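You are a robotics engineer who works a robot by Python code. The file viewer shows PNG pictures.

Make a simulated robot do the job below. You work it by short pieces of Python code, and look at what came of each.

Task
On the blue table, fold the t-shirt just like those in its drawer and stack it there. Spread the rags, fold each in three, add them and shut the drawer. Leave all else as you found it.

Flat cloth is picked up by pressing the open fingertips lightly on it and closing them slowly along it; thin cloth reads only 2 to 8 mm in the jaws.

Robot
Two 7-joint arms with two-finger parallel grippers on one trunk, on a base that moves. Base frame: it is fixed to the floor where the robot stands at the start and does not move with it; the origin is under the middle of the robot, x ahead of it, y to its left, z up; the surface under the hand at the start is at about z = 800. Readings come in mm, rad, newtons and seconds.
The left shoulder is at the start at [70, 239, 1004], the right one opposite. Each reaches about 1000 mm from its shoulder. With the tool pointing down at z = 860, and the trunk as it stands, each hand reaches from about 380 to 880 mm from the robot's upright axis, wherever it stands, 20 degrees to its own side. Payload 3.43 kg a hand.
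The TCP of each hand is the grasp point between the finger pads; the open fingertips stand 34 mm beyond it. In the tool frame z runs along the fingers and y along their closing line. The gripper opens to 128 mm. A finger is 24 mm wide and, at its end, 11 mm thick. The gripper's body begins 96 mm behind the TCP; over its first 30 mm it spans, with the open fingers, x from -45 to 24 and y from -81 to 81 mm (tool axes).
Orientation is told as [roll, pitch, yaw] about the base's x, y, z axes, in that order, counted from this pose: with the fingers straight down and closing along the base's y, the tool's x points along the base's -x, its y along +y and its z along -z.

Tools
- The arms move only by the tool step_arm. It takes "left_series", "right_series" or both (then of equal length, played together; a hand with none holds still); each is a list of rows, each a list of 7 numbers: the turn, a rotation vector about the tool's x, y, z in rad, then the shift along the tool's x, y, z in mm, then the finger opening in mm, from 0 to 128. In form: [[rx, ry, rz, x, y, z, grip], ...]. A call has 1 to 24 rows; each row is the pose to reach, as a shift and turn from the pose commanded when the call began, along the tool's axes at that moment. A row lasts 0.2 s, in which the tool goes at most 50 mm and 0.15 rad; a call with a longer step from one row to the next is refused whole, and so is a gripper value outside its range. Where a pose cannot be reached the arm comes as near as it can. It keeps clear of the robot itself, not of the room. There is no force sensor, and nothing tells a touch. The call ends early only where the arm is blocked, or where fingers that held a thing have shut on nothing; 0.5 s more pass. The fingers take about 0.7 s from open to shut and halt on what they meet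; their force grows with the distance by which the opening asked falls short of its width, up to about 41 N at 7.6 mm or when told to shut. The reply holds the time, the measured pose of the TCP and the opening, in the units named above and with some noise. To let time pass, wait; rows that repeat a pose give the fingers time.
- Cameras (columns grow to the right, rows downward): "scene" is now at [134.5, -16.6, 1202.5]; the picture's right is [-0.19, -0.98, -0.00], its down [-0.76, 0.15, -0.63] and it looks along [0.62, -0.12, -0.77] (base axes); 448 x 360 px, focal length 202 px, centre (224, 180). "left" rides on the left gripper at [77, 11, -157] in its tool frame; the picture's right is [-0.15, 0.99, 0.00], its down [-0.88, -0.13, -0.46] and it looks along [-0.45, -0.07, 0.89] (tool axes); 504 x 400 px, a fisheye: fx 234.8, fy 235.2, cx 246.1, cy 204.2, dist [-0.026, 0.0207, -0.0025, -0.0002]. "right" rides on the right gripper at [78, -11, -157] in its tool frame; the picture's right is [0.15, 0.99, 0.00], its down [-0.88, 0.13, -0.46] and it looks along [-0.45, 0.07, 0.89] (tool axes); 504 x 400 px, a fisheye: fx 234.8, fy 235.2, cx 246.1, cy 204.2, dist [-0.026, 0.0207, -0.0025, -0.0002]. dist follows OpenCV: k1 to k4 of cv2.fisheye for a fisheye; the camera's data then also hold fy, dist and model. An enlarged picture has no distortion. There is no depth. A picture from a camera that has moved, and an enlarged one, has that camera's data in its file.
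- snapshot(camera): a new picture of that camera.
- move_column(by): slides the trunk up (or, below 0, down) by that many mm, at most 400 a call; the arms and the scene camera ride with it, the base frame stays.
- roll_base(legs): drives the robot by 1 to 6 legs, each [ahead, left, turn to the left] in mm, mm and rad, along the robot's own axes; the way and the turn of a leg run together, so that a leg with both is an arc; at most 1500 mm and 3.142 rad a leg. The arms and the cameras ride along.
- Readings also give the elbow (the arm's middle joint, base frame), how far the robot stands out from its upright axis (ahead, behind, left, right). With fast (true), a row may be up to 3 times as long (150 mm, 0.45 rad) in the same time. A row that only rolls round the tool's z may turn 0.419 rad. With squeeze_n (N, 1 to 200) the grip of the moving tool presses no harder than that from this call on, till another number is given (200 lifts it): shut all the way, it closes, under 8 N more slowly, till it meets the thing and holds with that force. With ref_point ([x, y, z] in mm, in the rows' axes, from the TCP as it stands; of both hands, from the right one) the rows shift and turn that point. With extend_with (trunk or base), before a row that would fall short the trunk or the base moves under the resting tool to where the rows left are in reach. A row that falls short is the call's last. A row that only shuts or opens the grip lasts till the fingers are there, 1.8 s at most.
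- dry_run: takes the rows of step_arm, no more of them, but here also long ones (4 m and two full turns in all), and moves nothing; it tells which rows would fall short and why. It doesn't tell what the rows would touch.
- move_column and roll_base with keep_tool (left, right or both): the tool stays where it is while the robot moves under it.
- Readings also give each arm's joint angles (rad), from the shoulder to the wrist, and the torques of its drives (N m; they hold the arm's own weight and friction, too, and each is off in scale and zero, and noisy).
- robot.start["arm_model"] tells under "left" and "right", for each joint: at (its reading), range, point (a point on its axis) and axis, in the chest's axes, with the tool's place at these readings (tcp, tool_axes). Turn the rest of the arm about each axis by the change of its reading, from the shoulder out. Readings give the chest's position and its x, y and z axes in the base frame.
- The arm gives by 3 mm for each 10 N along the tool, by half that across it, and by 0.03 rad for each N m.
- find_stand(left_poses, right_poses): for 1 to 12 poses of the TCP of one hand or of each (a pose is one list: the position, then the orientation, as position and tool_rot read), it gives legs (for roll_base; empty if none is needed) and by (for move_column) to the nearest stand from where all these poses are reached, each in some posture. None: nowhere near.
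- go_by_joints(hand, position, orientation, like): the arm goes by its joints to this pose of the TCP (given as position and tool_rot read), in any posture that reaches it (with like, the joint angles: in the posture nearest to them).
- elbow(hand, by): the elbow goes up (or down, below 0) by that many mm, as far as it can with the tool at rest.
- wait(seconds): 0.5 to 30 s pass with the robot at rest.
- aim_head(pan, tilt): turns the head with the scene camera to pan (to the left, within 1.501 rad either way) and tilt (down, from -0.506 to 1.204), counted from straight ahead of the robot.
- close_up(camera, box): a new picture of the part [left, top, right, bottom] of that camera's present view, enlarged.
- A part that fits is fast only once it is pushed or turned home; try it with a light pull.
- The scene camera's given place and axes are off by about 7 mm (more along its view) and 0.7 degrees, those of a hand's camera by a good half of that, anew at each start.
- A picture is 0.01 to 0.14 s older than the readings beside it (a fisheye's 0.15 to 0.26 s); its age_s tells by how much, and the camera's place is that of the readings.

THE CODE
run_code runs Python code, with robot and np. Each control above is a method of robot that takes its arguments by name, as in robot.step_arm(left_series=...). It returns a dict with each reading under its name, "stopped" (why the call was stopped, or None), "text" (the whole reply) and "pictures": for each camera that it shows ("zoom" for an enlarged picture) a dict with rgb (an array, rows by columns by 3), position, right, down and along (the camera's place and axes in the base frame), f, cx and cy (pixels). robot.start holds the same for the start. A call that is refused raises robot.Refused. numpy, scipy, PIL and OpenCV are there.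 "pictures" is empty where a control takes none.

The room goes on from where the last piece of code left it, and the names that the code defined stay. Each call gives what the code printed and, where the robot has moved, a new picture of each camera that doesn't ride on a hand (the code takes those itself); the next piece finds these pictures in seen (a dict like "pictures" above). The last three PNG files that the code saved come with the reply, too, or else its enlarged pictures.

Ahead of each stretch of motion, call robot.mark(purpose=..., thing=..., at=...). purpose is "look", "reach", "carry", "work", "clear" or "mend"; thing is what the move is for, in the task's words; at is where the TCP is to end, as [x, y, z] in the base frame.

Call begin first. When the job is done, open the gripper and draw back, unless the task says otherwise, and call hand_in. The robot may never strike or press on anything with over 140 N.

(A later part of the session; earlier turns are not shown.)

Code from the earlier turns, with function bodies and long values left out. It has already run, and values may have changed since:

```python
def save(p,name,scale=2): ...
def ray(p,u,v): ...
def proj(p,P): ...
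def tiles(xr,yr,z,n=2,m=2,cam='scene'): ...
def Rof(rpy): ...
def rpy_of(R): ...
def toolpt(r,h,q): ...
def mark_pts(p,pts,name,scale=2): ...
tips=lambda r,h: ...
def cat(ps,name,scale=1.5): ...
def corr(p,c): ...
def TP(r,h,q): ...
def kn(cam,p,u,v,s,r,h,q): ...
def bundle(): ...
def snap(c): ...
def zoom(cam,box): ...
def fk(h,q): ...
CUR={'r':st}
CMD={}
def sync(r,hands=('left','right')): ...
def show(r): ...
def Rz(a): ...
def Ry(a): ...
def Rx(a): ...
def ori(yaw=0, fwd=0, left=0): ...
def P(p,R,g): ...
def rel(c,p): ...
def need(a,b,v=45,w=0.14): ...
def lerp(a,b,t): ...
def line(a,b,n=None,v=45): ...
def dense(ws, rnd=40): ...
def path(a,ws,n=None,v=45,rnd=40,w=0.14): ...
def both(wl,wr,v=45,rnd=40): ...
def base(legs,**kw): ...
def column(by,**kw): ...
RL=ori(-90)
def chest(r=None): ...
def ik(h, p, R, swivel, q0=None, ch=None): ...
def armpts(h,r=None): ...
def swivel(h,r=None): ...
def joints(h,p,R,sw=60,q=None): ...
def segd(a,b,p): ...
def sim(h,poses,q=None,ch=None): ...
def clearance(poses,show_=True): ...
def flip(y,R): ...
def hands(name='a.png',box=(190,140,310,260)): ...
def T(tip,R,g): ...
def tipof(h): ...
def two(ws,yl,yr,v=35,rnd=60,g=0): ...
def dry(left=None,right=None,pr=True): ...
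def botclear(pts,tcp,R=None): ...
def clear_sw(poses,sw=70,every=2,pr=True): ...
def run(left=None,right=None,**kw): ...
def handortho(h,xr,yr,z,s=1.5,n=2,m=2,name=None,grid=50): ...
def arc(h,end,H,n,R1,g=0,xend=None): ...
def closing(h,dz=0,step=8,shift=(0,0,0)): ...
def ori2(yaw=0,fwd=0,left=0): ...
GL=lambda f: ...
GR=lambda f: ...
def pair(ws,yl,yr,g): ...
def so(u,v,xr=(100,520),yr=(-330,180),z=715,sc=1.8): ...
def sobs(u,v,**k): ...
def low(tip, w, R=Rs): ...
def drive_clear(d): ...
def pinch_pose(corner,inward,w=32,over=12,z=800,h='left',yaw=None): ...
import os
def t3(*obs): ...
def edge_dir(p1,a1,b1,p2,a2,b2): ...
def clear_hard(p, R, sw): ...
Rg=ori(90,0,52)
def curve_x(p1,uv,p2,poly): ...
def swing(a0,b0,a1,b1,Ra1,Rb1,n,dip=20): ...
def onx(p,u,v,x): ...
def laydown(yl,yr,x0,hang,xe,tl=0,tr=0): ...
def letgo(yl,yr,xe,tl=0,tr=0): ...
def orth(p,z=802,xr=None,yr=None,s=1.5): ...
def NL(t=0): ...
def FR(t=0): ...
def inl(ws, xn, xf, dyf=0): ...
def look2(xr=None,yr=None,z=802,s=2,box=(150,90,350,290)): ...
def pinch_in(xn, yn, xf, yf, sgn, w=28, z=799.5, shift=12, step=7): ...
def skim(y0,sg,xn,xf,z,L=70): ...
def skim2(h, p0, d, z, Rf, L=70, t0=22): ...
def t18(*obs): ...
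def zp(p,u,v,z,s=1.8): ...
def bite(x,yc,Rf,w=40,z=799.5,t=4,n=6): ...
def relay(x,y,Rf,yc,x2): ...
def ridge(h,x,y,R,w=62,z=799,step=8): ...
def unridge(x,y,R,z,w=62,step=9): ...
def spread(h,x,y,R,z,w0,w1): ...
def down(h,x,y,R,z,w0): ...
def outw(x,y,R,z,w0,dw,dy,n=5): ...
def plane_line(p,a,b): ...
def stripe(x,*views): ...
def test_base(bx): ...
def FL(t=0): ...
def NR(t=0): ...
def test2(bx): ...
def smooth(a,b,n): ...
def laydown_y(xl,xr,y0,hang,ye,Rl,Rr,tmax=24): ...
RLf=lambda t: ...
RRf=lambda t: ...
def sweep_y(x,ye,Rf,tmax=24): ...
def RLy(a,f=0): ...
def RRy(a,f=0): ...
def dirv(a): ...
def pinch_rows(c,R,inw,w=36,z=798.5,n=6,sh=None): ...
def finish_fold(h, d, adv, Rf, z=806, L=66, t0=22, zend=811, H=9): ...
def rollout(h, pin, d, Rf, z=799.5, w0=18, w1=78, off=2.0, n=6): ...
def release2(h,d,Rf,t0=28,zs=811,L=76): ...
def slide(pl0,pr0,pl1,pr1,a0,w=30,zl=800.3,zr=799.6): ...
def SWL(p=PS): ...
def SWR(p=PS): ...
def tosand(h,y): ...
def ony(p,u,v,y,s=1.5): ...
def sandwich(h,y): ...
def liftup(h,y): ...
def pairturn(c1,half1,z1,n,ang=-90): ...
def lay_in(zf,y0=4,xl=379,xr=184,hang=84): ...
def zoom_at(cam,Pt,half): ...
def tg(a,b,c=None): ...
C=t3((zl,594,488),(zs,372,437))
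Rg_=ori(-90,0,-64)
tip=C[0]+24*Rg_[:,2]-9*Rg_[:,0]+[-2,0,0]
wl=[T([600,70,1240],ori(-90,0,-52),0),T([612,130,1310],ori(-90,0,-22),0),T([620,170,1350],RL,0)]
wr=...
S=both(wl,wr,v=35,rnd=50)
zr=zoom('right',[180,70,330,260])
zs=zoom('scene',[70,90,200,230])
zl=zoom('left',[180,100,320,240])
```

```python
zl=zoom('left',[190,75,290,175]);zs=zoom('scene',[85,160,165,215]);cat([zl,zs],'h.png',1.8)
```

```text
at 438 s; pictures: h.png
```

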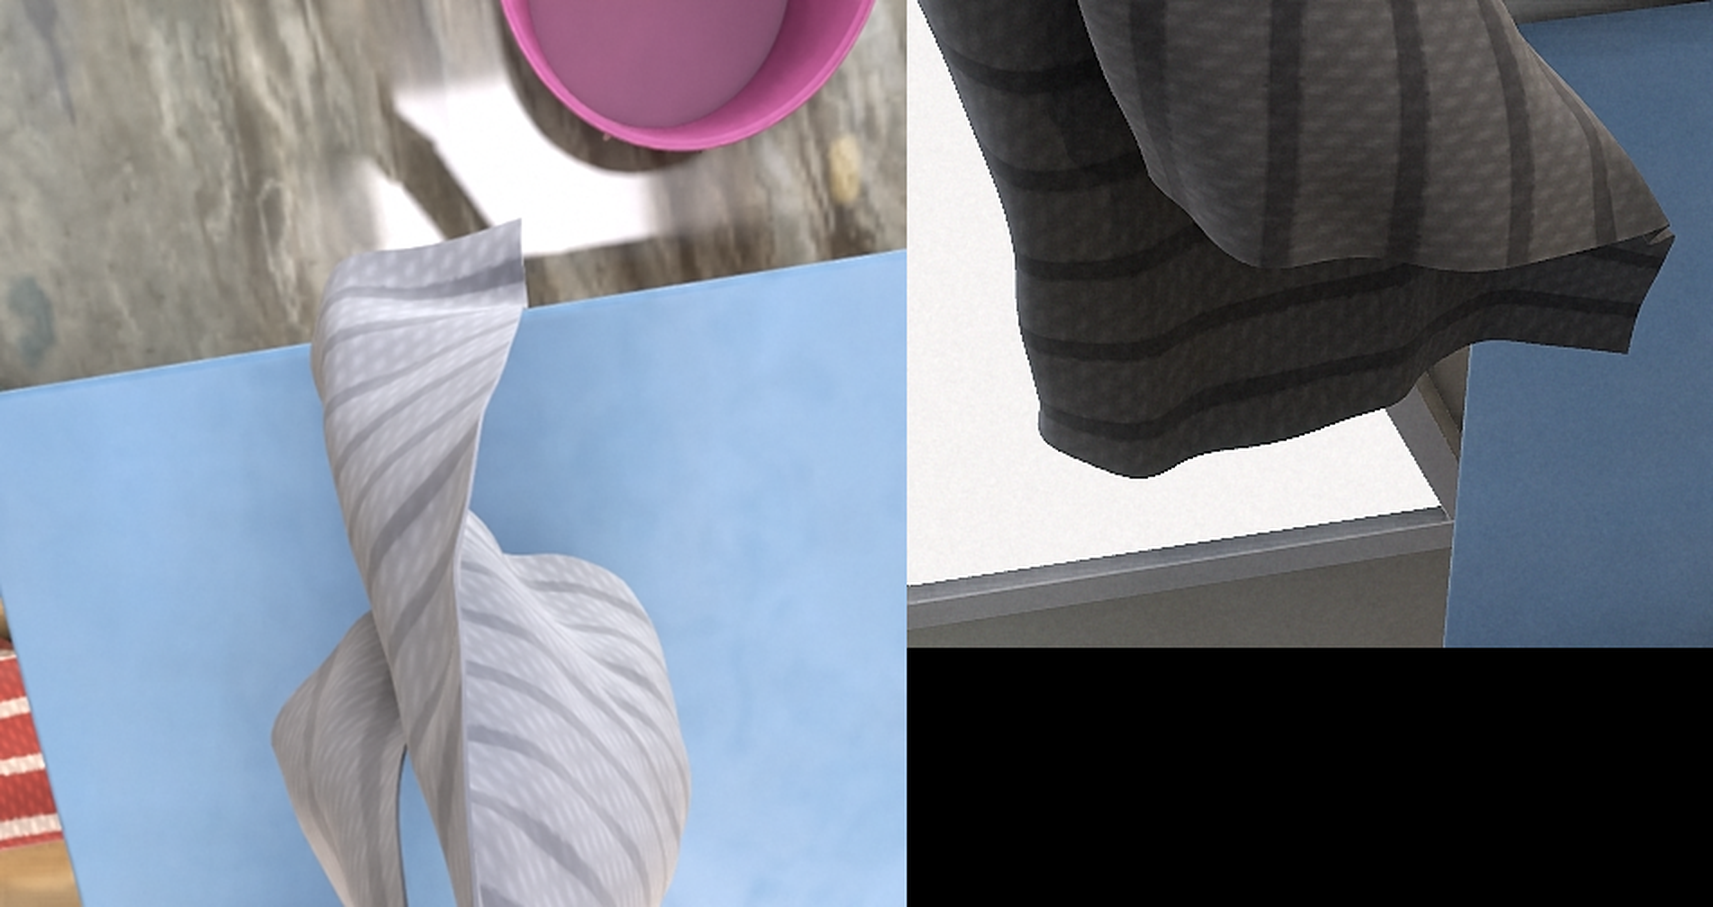

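```python
C=t18((zl,521,218),(zs,1041-907,432));print(C)
for uv in [(521,218),(440,243),(345,257),(320,300)]: print(zp(zl,*uv,C[0][2]))
print('bend',t18((zl,335,268),(zs,1140-907,478)))
o,d=ray(zl,521/1.8,218/1.8);A=tipof('left')
for L_ in (290,305,320):
    t=max(np.roots([1,2*d@(o-A),(o-A)@(o-A)-L_**2]).real);X=o+d*t;print(L_,X.round(),(proj(zs,X)*1.8+[907,0]).round())
```

```text
(array([ 627.8,  261.4, 1015.9]), [12.6, 12.6])
[635.3, 251.3, 1015.9]
[613.5, 248.7, 1015.9]
[588.2, 249.2, 1015.9]
[579.7, 240.2, 1015.9]
bend (array([ 589.2,  241.6, 1021.5]), [6.6, 6.6])
290 [ 635.  251. 1072.] [1032.  269.]
305 [ 635.  251. 1056.] [1058.  303.]
320 [ 635.  251. 1041.] [1082.  334.]
at 438 s; pictures: none, as the robot has not moved
```

```python
robot.mark(purpose='reach',thing='second corner of the grey rag',at=[641,45,1130])
L=smooth(CMD['left'],T([560,145,1365],ori(-185),0),16);R_=[CMD['right']]*8+smooth(CMD['right'],T([641,72,1112],Rg,50),8)
print([clear_hard(p[0],p[1],100)[0] for p in R_[8::2]+R_[-1:]])
r=run(left=L,right=R_)
robot.wait(seconds=2)
zr=zoom('right',[190,105,320,235]);zs=zoom('scene',[85,120,175,210]);save(zr,'zr.png',2);save(zs,'zs.png',2)
```

```text
[71, 61, 52, 49, 49]
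t 441.8 stopped None base [55.1, -22.6, 0.0] chest z 1328.0
  left [559.4, 143.4, 1398.9] [0.0, 0.002, 3.056] w 1.9 elb [431.0, 442.0, 1537.0] q [2.17, 0.62, -1.53, 1.81, 2.15, -1.82, -1.96] dev [-0.6, -1.6, -0.1]
  right [640.7, 44.7, 1133.3] [0.005, -0.909, 1.571] w 48.0 elb [509.0, -455.0, 1291.0] q [1.47, 0.55, -1.56, 1.83, 1.84, -0.7, -0.47] dev [-0.3, -0.5, 0.4]
  swivel 86 92 bottle 86
at 444 s; pictures: scene, zr.png, zs.png
```

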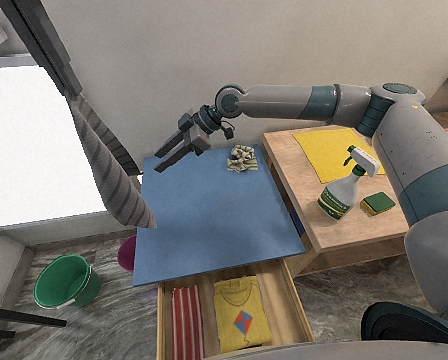

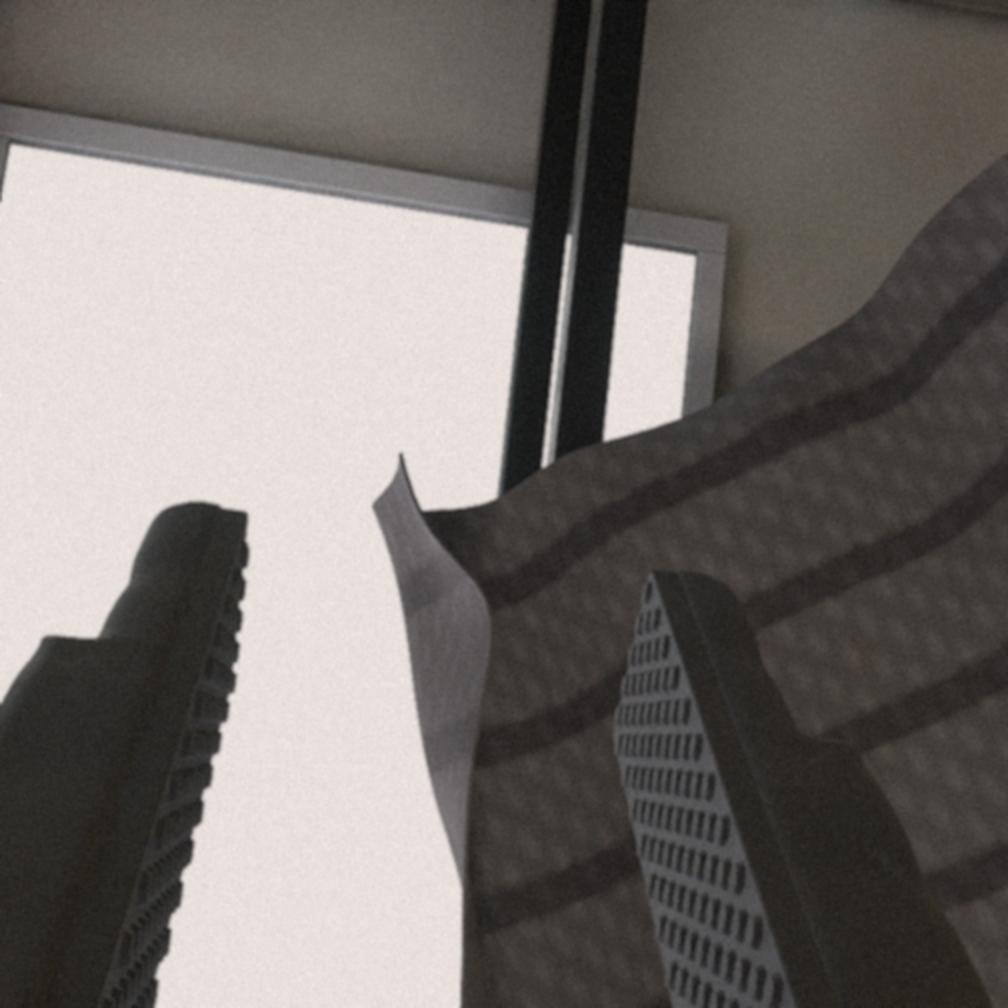

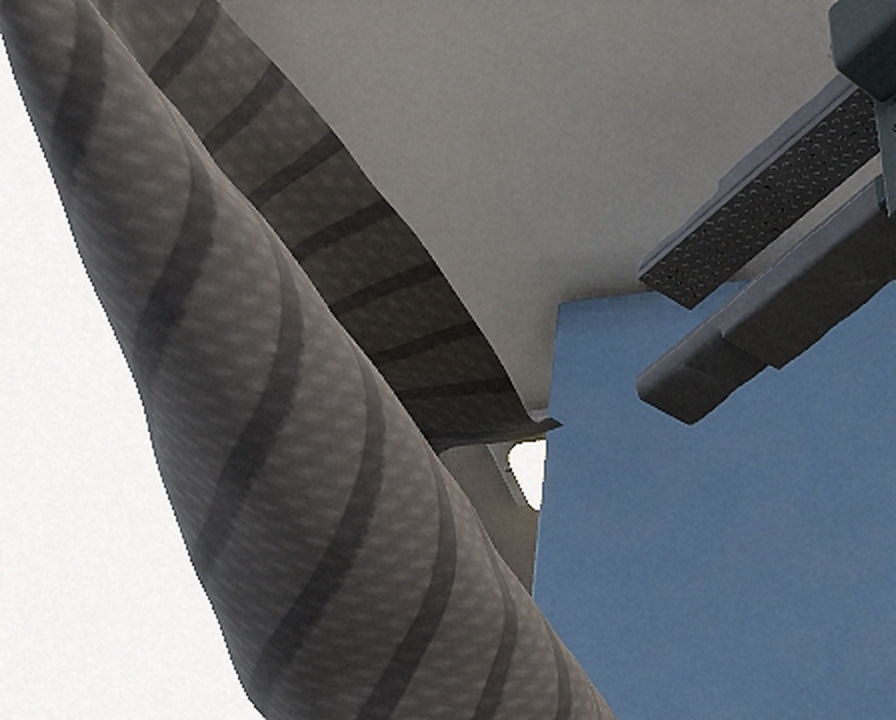

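```python
zr2=zoom('right',[190,105,320,235]);zs2=zoom('scene',[125,155,155,185]);zl=zoom('left',[215,85,315,185]);cat([zr2,zs2],'h.png',1.8);save(zl,'zl.png',1.6)
print(t3((zr,373,505),(zs,553,416)),t3((zr,373,505),(zs,563,423)),t3((zr,401,455),(zs,563,423)),t3((zr,480,600),(zs,510,385)),t3((zr,473,745),(zs,475,325)))
```

```text
(array([ 647.9,  121.6, 1077.8]), [2.9, 2.9]) (array([ 646.7,  118.9, 1077.3]), [4.9, 4.9]) (array([ 646.1,  118.5, 1072.1]), [0.6, 0.6]) (array([ 635. ,  125.8, 1097.1]), [6.3, 6.3]) (array([ 635.4,  128.3, 1122.9]), [9.9, 9.9])
at 444 s; pictures: h.png, zl.png
```

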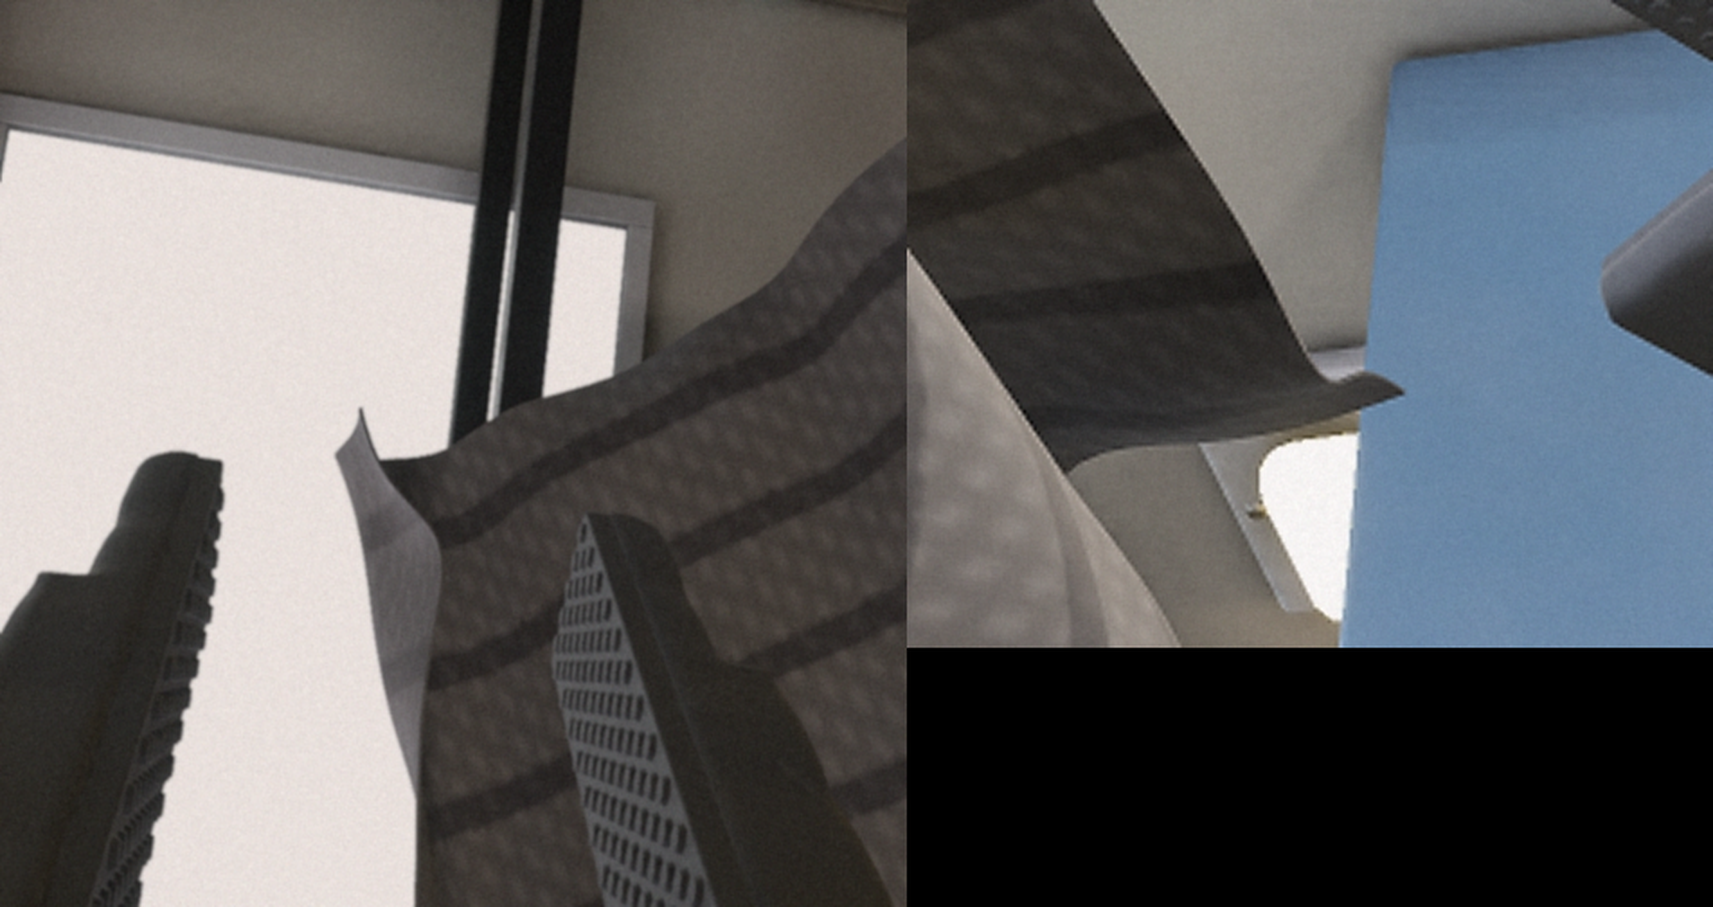

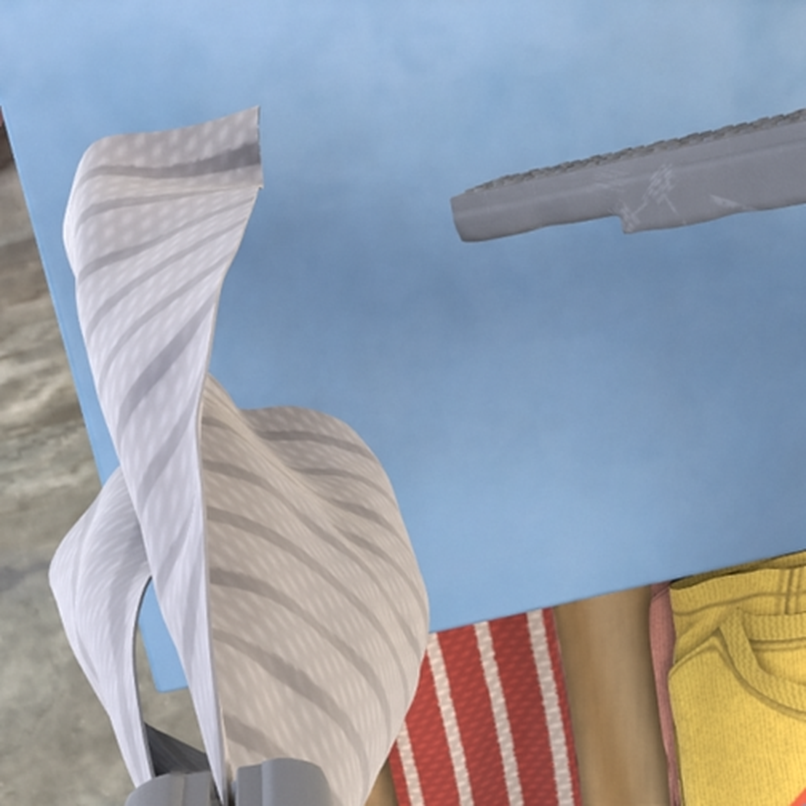

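```python
tip=np.array([643,143,1075.])
robot.mark(purpose='reach',thing='second corner of the grey rag',at=list(T(tip,Rg,0)[0]))
r=run(right=smooth(CMD['right'],T(tip,Rg,40),4)+[T(tip,Rg,g) for g in (24,8,0,0)])
zr=zoom('right',[190,115,320,245]);zs=zoom('scene',[100,130,180,210]);cat([zr,zs],'zr.png',1.6)
print(np.linalg.norm(tipof('left')-tip))
```

```text
t 446.3 stopped None base [55.1, -22.6, 0.0] chest z 1327.9
  left [559.6, 143.5, 1398.8] [0.0, 0.002, 3.056] w 1.9 elb [431.0, 442.0, 1537.0] q [2.17, 0.62, -1.53, 1.81, 2.15, -1.82, -1.96] dev [-0.4, -1.5, -0.2]
  right [643.1, 116.2, 1096.2] [0.003, -0.906, 1.567] w 1.9 elb [534.0, -391.0, 1276.0] q [1.45, 0.38, -1.62, 1.73, 1.74, -0.62, -0.38] dev [0.1, -0.0, 0.3]
  swivel 86 90 bottle 94
301.6504599698134
at 447 s; pictures: scene, zr.png
```

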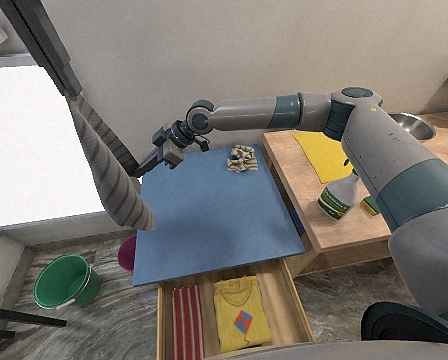

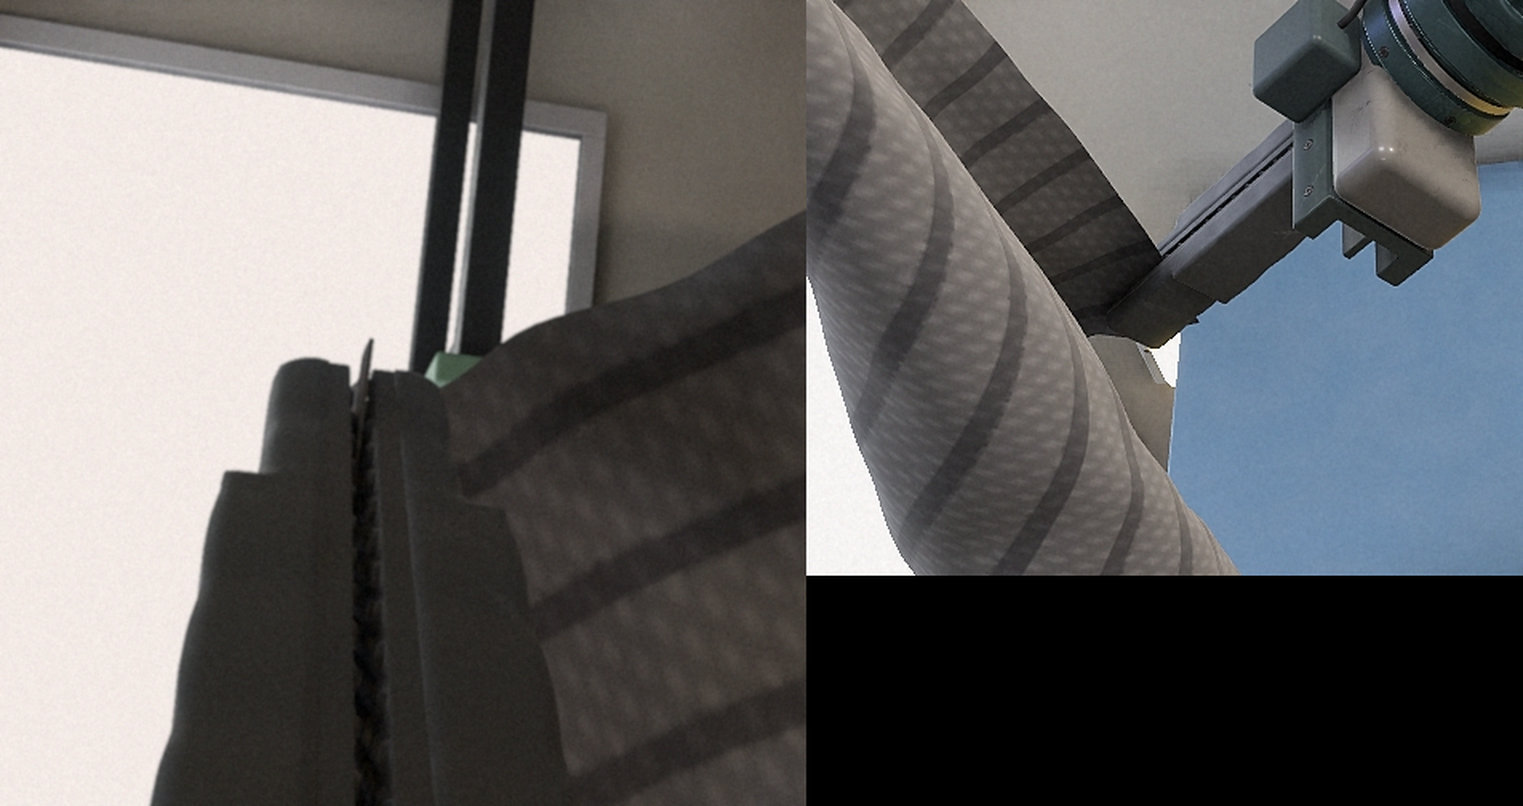

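```python
a0,b0=tipof('left'),tipof('right')
L,R_=swing(a0,b0,np.array([442,160,1085.]),np.array([730,160,1085.]),ori(-180),ori(180,6),17)
def laydown_y2(xl,xr,y0,hang,ye,Rl,Rr,tmax):
    sg=np.sign(ye-y0)
    ws=[(y0,800+hang+5,0),(y0+sg*40,800+hang-32,.25),((y0+ye)/2+sg*15,800+hang*0.42,.7),(ye-sg*22,820,.95),(ye,811,1)]
    return [T([xl,y,z],Rl(-sg*tmax*t),0) for y,z,t in ws],[T([xr,y,z],Rr(-sg*tmax*t),0) for y,z,t in ws]
def sweep_y2(x,ye,sg,Rf,tmax):
    return [T([x,ye+sg*s,z],Rf(-sg*tmax*f),g) for s,z,f,g in [(6,811,.85,14),(14,809,.65,24),(32,807,.45,26),(54,806,.3,26),(62,826,.2,26),(52,862,.1,28)]]
RLf=lambda t:ori(-180,0,t);RRf=lambda t:ori(180,6,t)
l2,r2=laydown_y2(442,730,160,220,-82,RLf,RRf,18)
l2+=sweep_y2(442,-82,-1,RLf,18);r2+=sweep_y2(730,-82,-1,RRf,18)
dry(L[1::2]+l2,R_[1::2]+r2);print([clear_hard(p[0],p[1],88)[0] for p in R_[::3]+r2])
print([int(np.linalg.norm((l[0]-150*l[1][:,2]+78*l[1][:,0])-(q[0]-150*q[1][:,2]))) for l,q in zip(L,R_)])
```

```text
DRY every row is in reach
[107, 141, 195, 255, 296, 316, 305, 243, 111, 36, 22, 25, 29, 29, 24, 26, 42]
[376, 363, 349, 332, 315, 298, 282, 266, 252, 239, 228, 219, 210, 204, 198, 194, 190]
at 447 s; pictures: scene
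```

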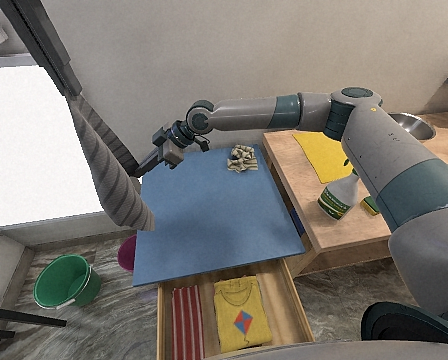

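```python
L,R_=swing(a0,b0,np.array([442,170,1085.]),np.array([730,170,1085.]),ori(-180),ori(180,6),17)
robot.mark(purpose='work',thing='spread the grey rag',at=[730,170,1119])
r=run(left=L,right=R_)
robot.wait(seconds=0.8)
zs=zoom('scene',[60,120,200,290]);save(zs,'zs.png',2);hands('h.png',(150,50,370,270))
```

```text
t 450.8 stopped None base [55.1, -22.6, 0.0] chest z 1327.8
  left [442.4, 169.1, 1119.5] [0.002, 0.007, 3.138] w 1.9 elb [443.0, 501.0, 1406.0] q [1.83, 0.79, -1.77, 2.51, 1.66, -1.42, -1.45] dev [0.4, -0.9, 0.5]
  right [725.1, 171.1, 1119.0] [0.005, 0.108, 3.142] w 1.9 elb [534.0, -128.0, 1379.0] q [1.71, -0.24, -1.74, 0.96, 1.69, -1.44, -1.96] dev [-1.3, 1.1, 0.2]
  swivel 81 76 bottle 342
at 452 s; pictures: scene, zs.png, h.png
```

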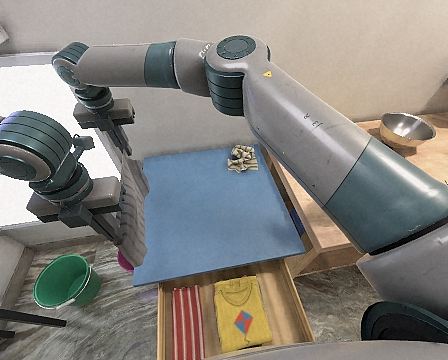

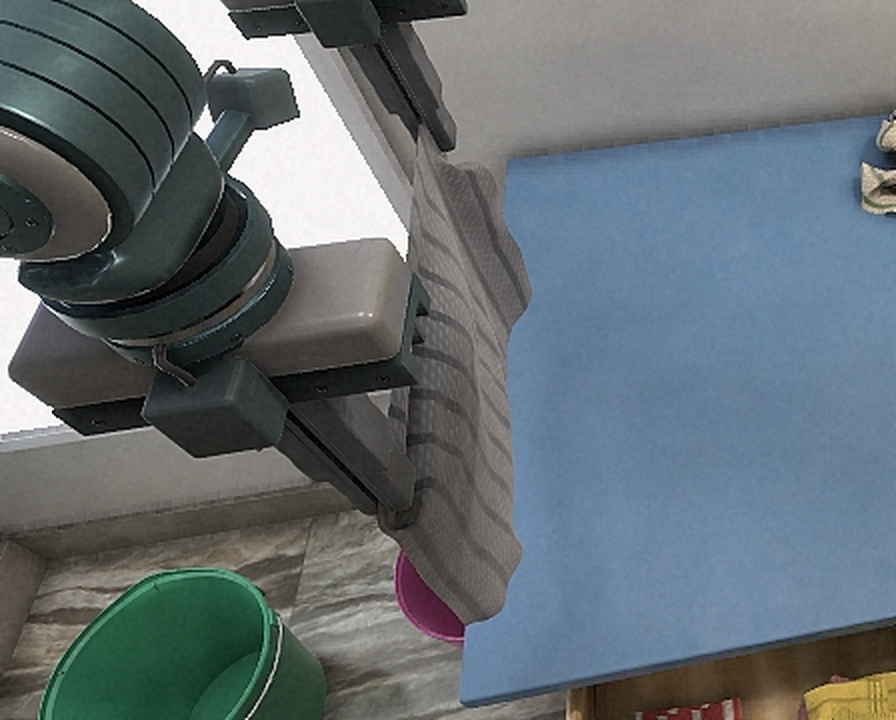

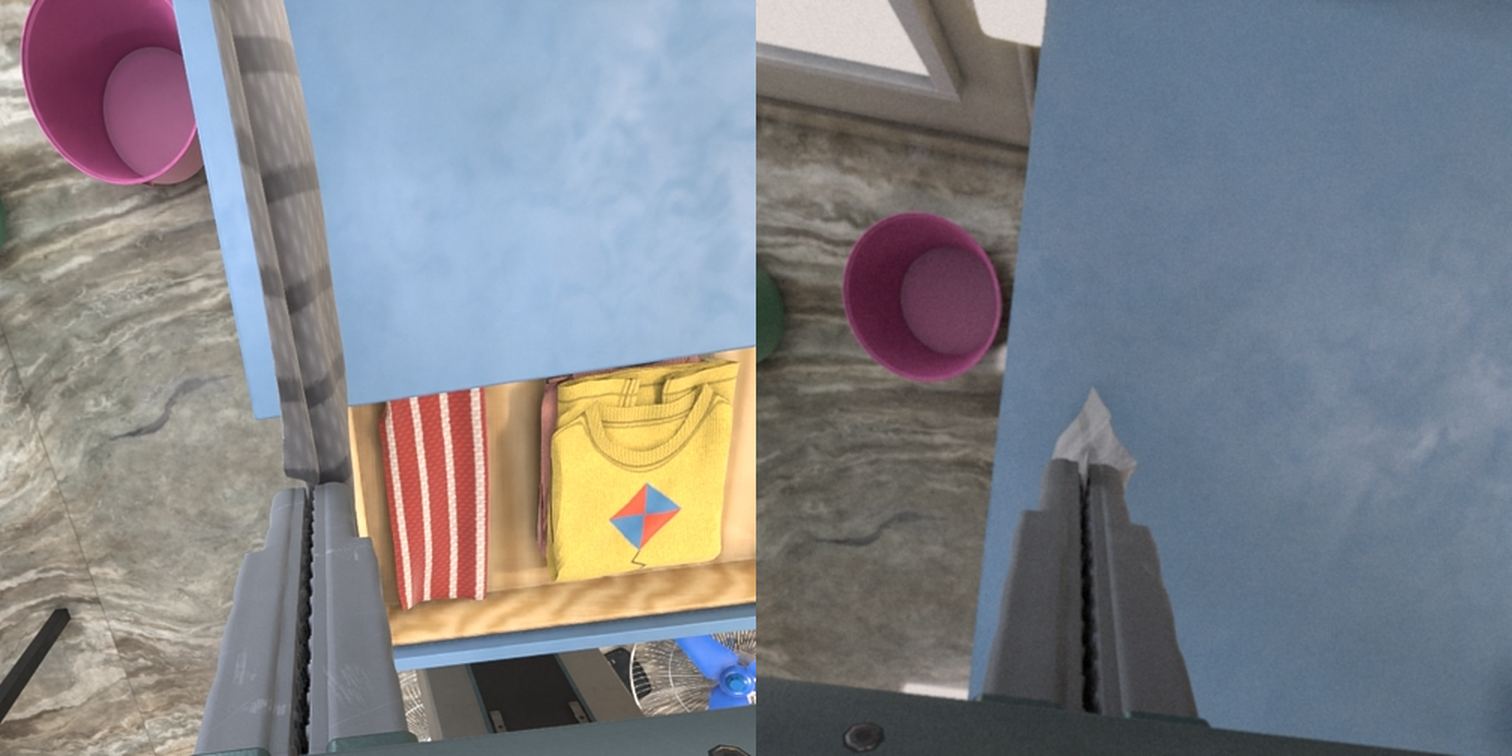

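```python
ps=[snap(c) for c in('scene','left','right')]
cat(ps,'a.png',1.3)
show(CUR['r'])
```

```text
t 450.8 stopped None base [55.1, -22.6, 0.0] chest z 1327.8
  left [442.4, 169.1, 1119.5] [0.002, 0.007, 3.138] w 1.9 elb [443.0, 501.0, 1406.0] q [1.83, 0.79, -1.77, 2.51, 1.66, -1.42, -1.45] dev [0.4, -0.9, 0.5]
  right [725.1, 171.1, 1119.0] [0.005, 0.108, 3.142] w 1.9 elb [534.0, -128.0, 1379.0] q [1.71, -0.24, -1.74, 0.96, 1.69, -1.44, -1.96] dev [-1.3, 1.1, 0.2]
at 452 s; pictures: a.png
```

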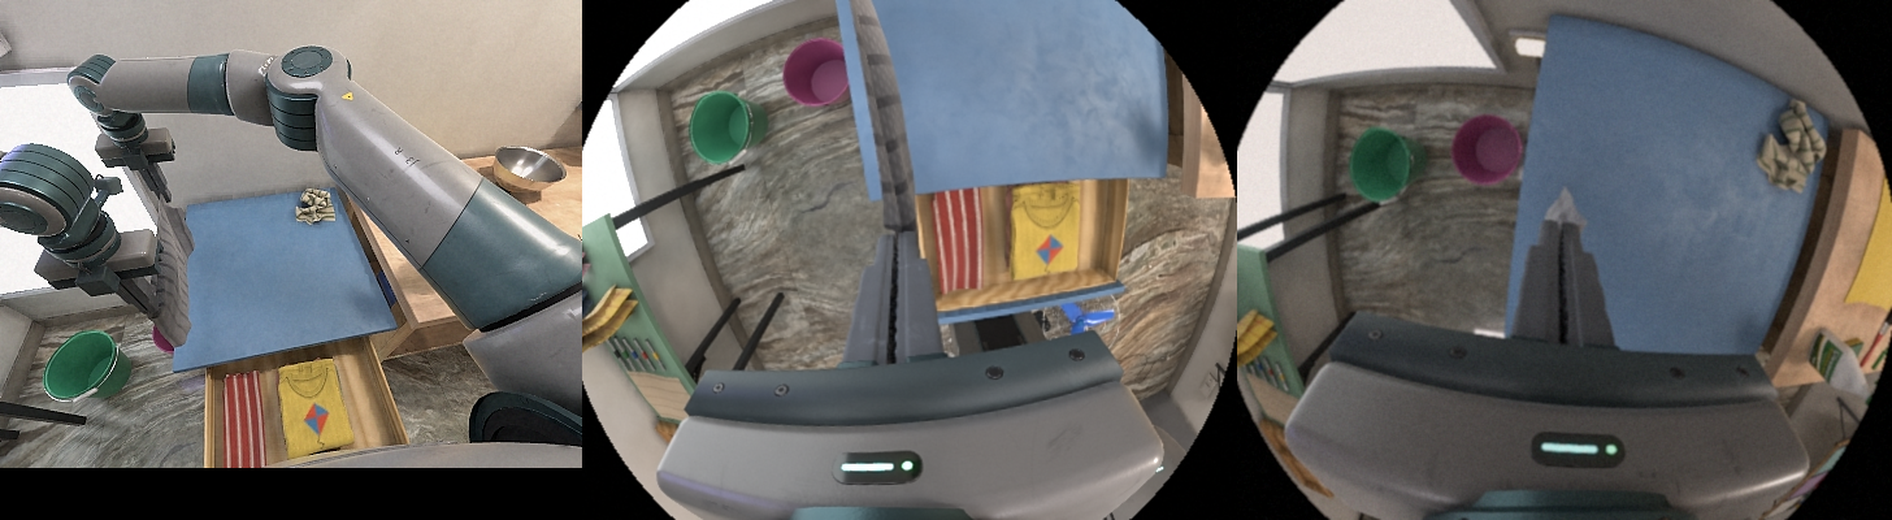

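```python
z=zoom('scene',(60,110,220,290));save(z,'a.png',2)
print(z['rgb'].shape)
for P_ in [(442,170,1085),(730,170,1085),(430,170,865),(745,170,865),(430,170,845),(745,170,845)]:
    print(P_,(proj(z,P_)*2).round())
```

```text
(360, 448, 3)
(442, 170, 1085) [350. 505.]
(730, 170, 1085) [402. 172.]
(430, 170, 865) [464. 638.]
(745, 170, 865) [482. 321.]
(430, 170, 845) [472. 646.]
(745, 170, 845) [487. 332.]
at 452 s; pictures: a.png
```

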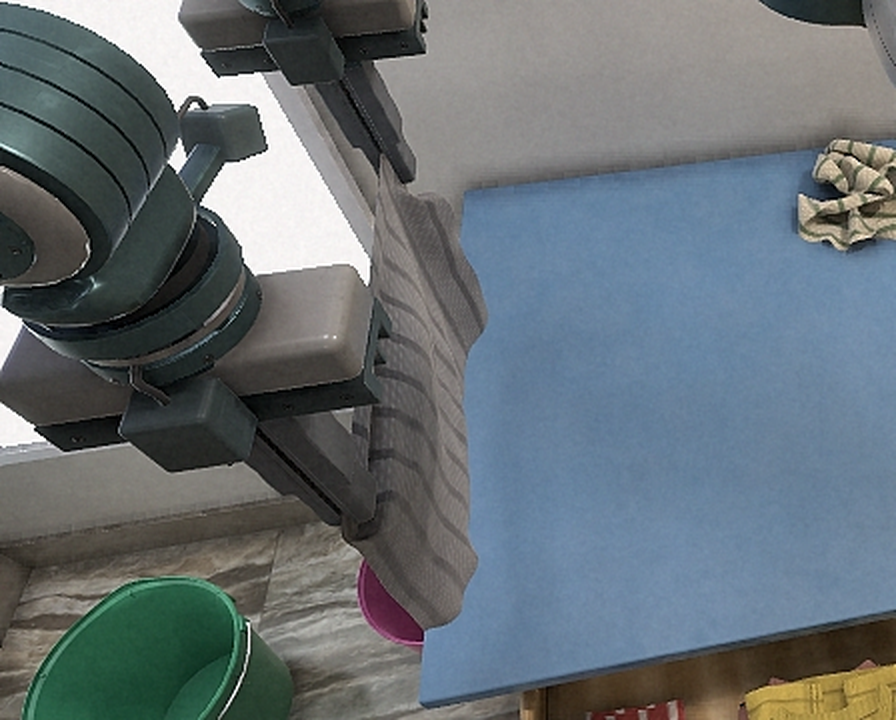

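```python
RLf=lambda t:ori(-180,0,t); RRf=lambda t:ori(180,6,t)
l2,r2=laydown_y2(442,730,170,222,-70,RLf,RRf,12)
S=both(l2,r2,v=26,rnd=40)
n0=len(S['left']);print(n0)
S['left']+=sweep_y2(442,-70,-1,RLf,12); S['right']+=sweep_y2(730,-70,-1,RRf,12)
print(dry(**S))
print(clear_sw(S['right'],max(70,swivel('right')),2,False), swivel('right'))
```

```text
15
DRY every row is in reach
True
59 76.28524883877616
at 452 s; pictures: scene
```

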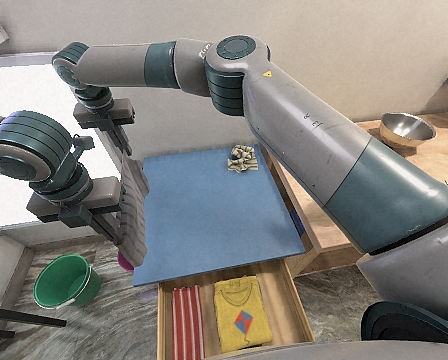

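```python
robot.mark(purpose='work',thing='grey rag (spread it on the table)',at=[442,-70,845])
r=run(**S)
ps=[snap(c) for c in('scene','left','right')]
cat(ps,'a.png',1.3)
```

```text
t 457.8 stopped None base [55.1, -22.6, 0.0] chest z 1329.1
  left [442.0, -123.3, 896.0] [-0.024, 0.0, -3.142] w 27.0 elb [543.0, 182.0, 1219.0] q [1.34, -0.01, -1.9, 1.9, 1.24, -1.37, -1.15] dev [0.0, -0.6, 0.0]
  right [726.7, -123.7, 895.9] [-0.024, 0.106, 3.14] w 28.5 elb [534.0, -390.0, 1275.0] q [1.47, 0.38, -1.95, 1.47, 1.41, -1.08, -1.98] dev [0.3, -1.0, 0.1]
  swivel 87 74 bottle 91
at 458 s; pictures: scene, a.png
```

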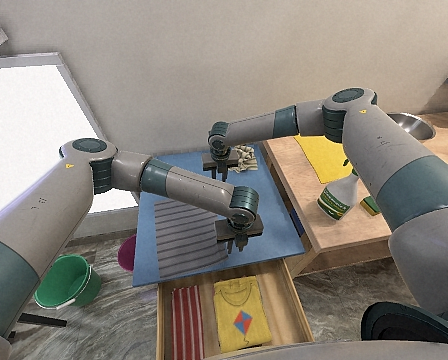

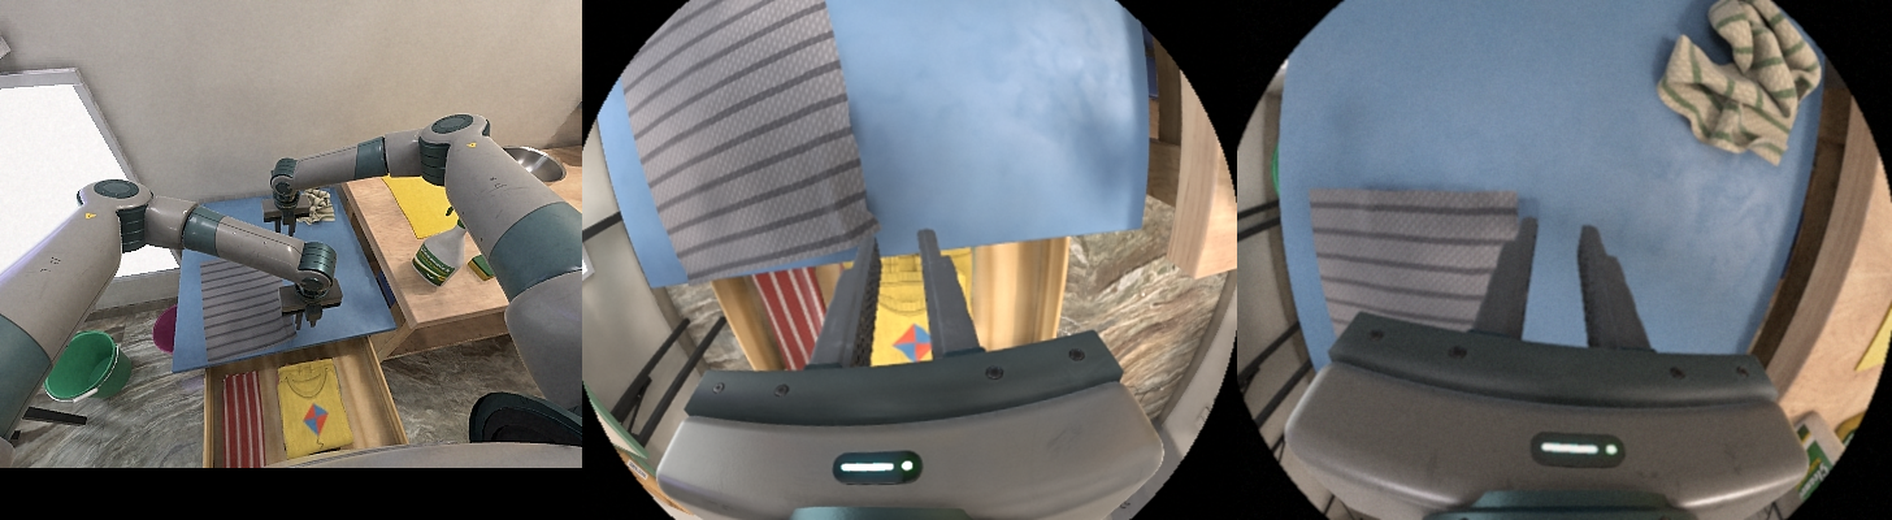

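```python
pl=snap('left');pr=snap('right');psn=snap('scene')
o=[orth(p,802,(380,800),(-160,230),1.6) for p in (pl,pr,psn)];os.remove('_o.png');cat(o,'o.png',1)
a=zoom('left',(150,110,290,250));b=zoom_at('scene',(430,-60,802),30);cat([a,b],'h.png',1.6)
```

```text
at 458 s; pictures: o.png, h.png
```

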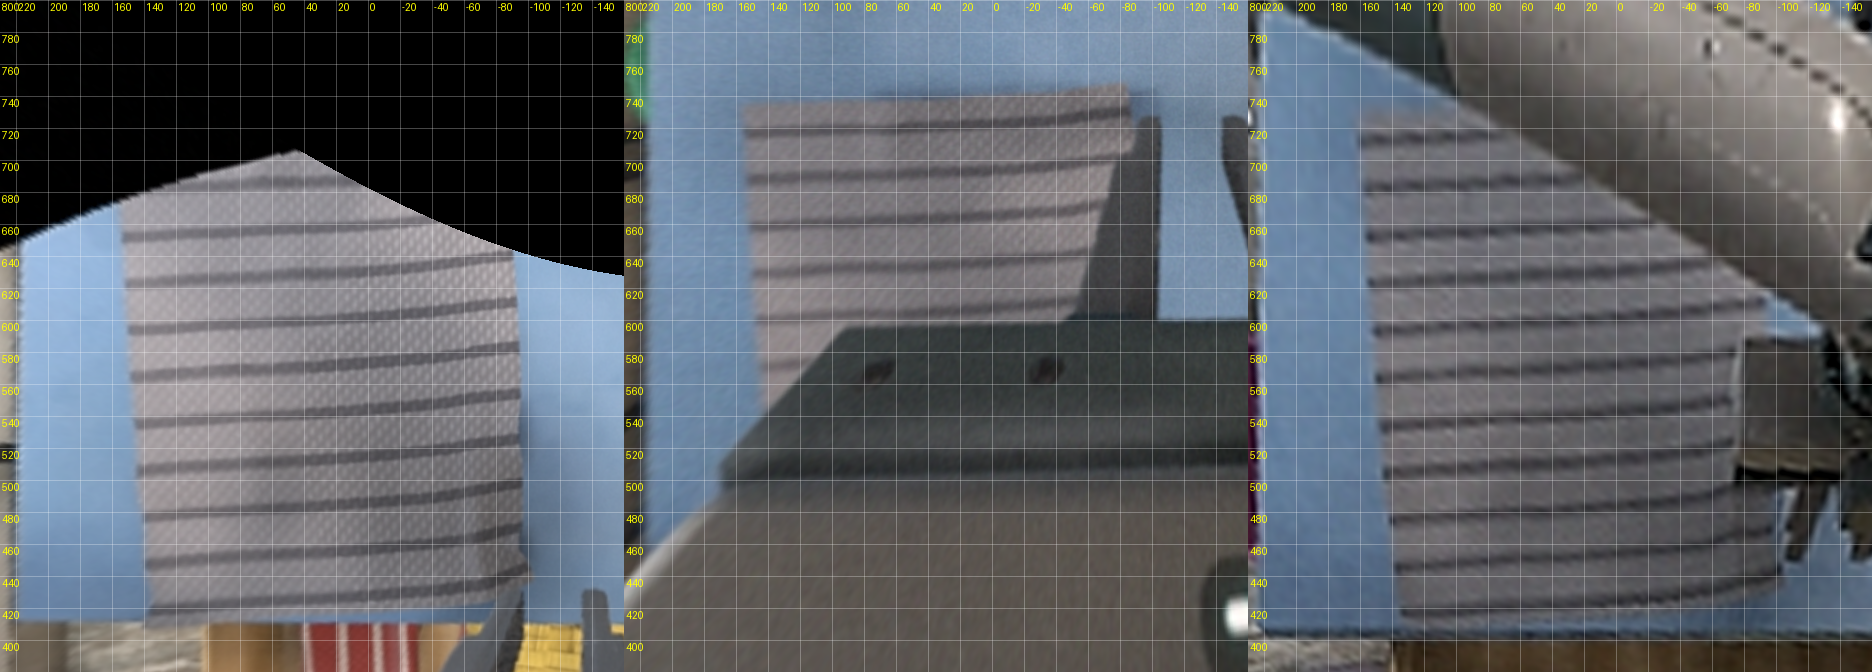

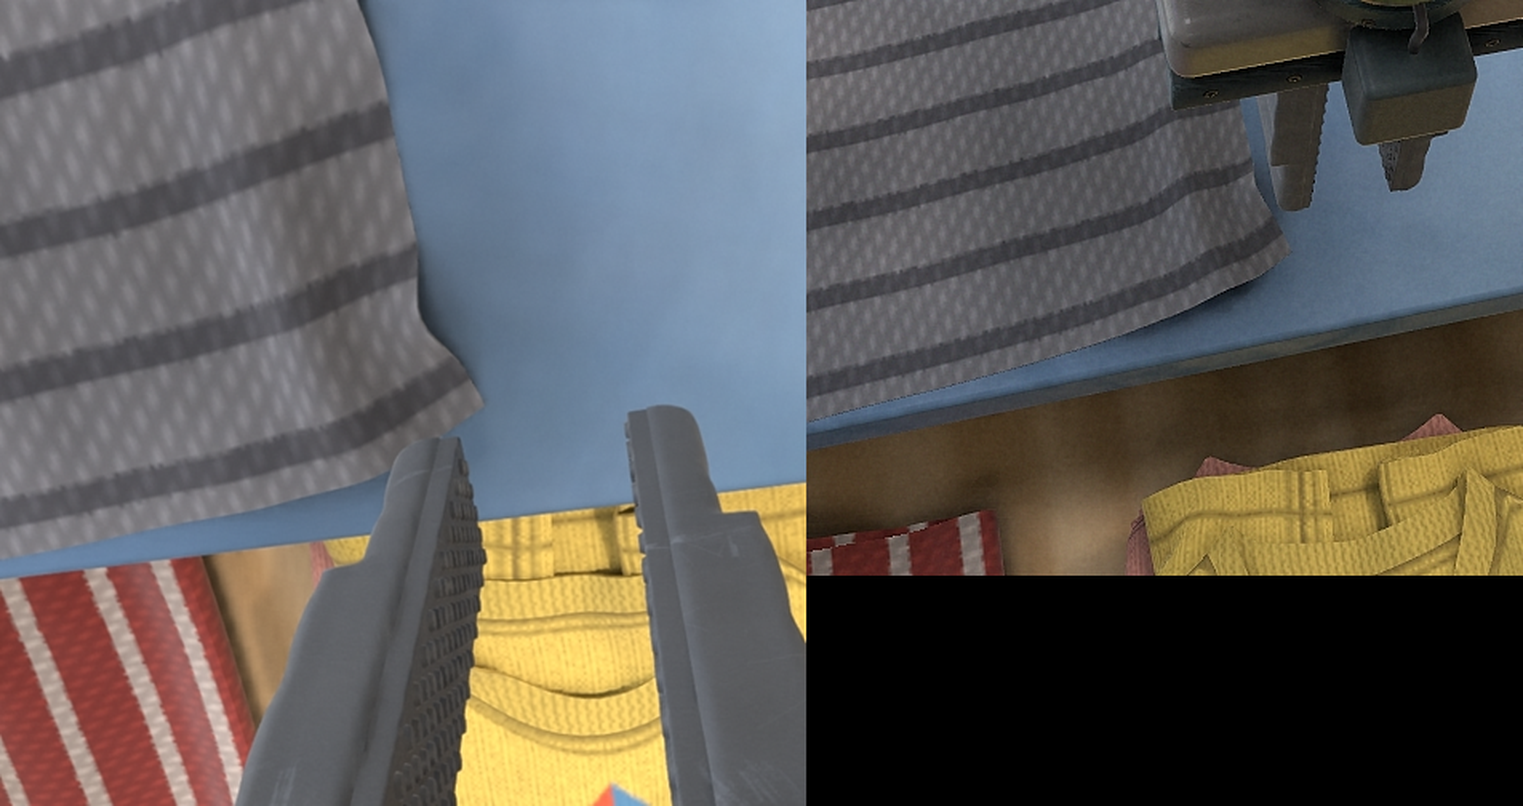

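```python
print(drive_clear([-72,0,0]))
```

```text
91.47234041894552
at 458 s; pictures: none, as the robot has not moved
```

```python
robot.mark(purpose='reach',thing='grey rag (near edge)',at=[438,117,870])
r=base([[-72,0,0]],keep_tool='left')
a=3.0
S=both([T([436,117.5,838],RLy(a),36)],[T([447,-80,838],RRy(a),36)],v=40)
print(len(S['left']))
r=run(**S)
za,zb=look2((380,780),(-150,200),802,2)
```

```text
t 460.0 stopped None base [-11.3, -23.9, -0.006] chest z 1329.1
  left [442.7, -123.4, 895.6] [-0.024, -0.002, -3.142] w 27.0 elb [475.0, 194.0, 1229.0] q [1.36, 0.02, -1.87, 1.73, 1.3, -1.34, -1.36] dev [0.0, 0.0, 0.0]
  right [655.6, -122.8, 895.9] [-0.024, 0.106, 3.14] w 28.5 elb [463.0, -389.0, 1275.0] q [1.47, 0.38, -1.95, 1.47, 1.41, -1.08, -1.97] dev [0.0, 0.0, 0.0]
12
t 463.7 stopped None base [-11.2, -23.9, -0.006] chest z 1328.3
  left [435.5, 117.9, 872.3] [0.0, 0.0, -1.517] w 36.0 elb [395.0, 445.0, 1187.0] q [1.19, 0.63, -1.76, 2.1, 1.08, -1.39, 0.03] dev [-0.5, 0.4, 0.3]
  right [446.1, -80.3, 872.7] [0.002, -0.002, 1.623] w 34.4 elb [444.0, -405.0, 1209.0] q [1.3, 0.42, -1.87, 1.99, 1.16, -1.31, 0.04] dev [-0.9, -0.3, 0.7]
  swivel 89 85 bottle 64
at 464 s; pictures: scene, h.png, o.png
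```

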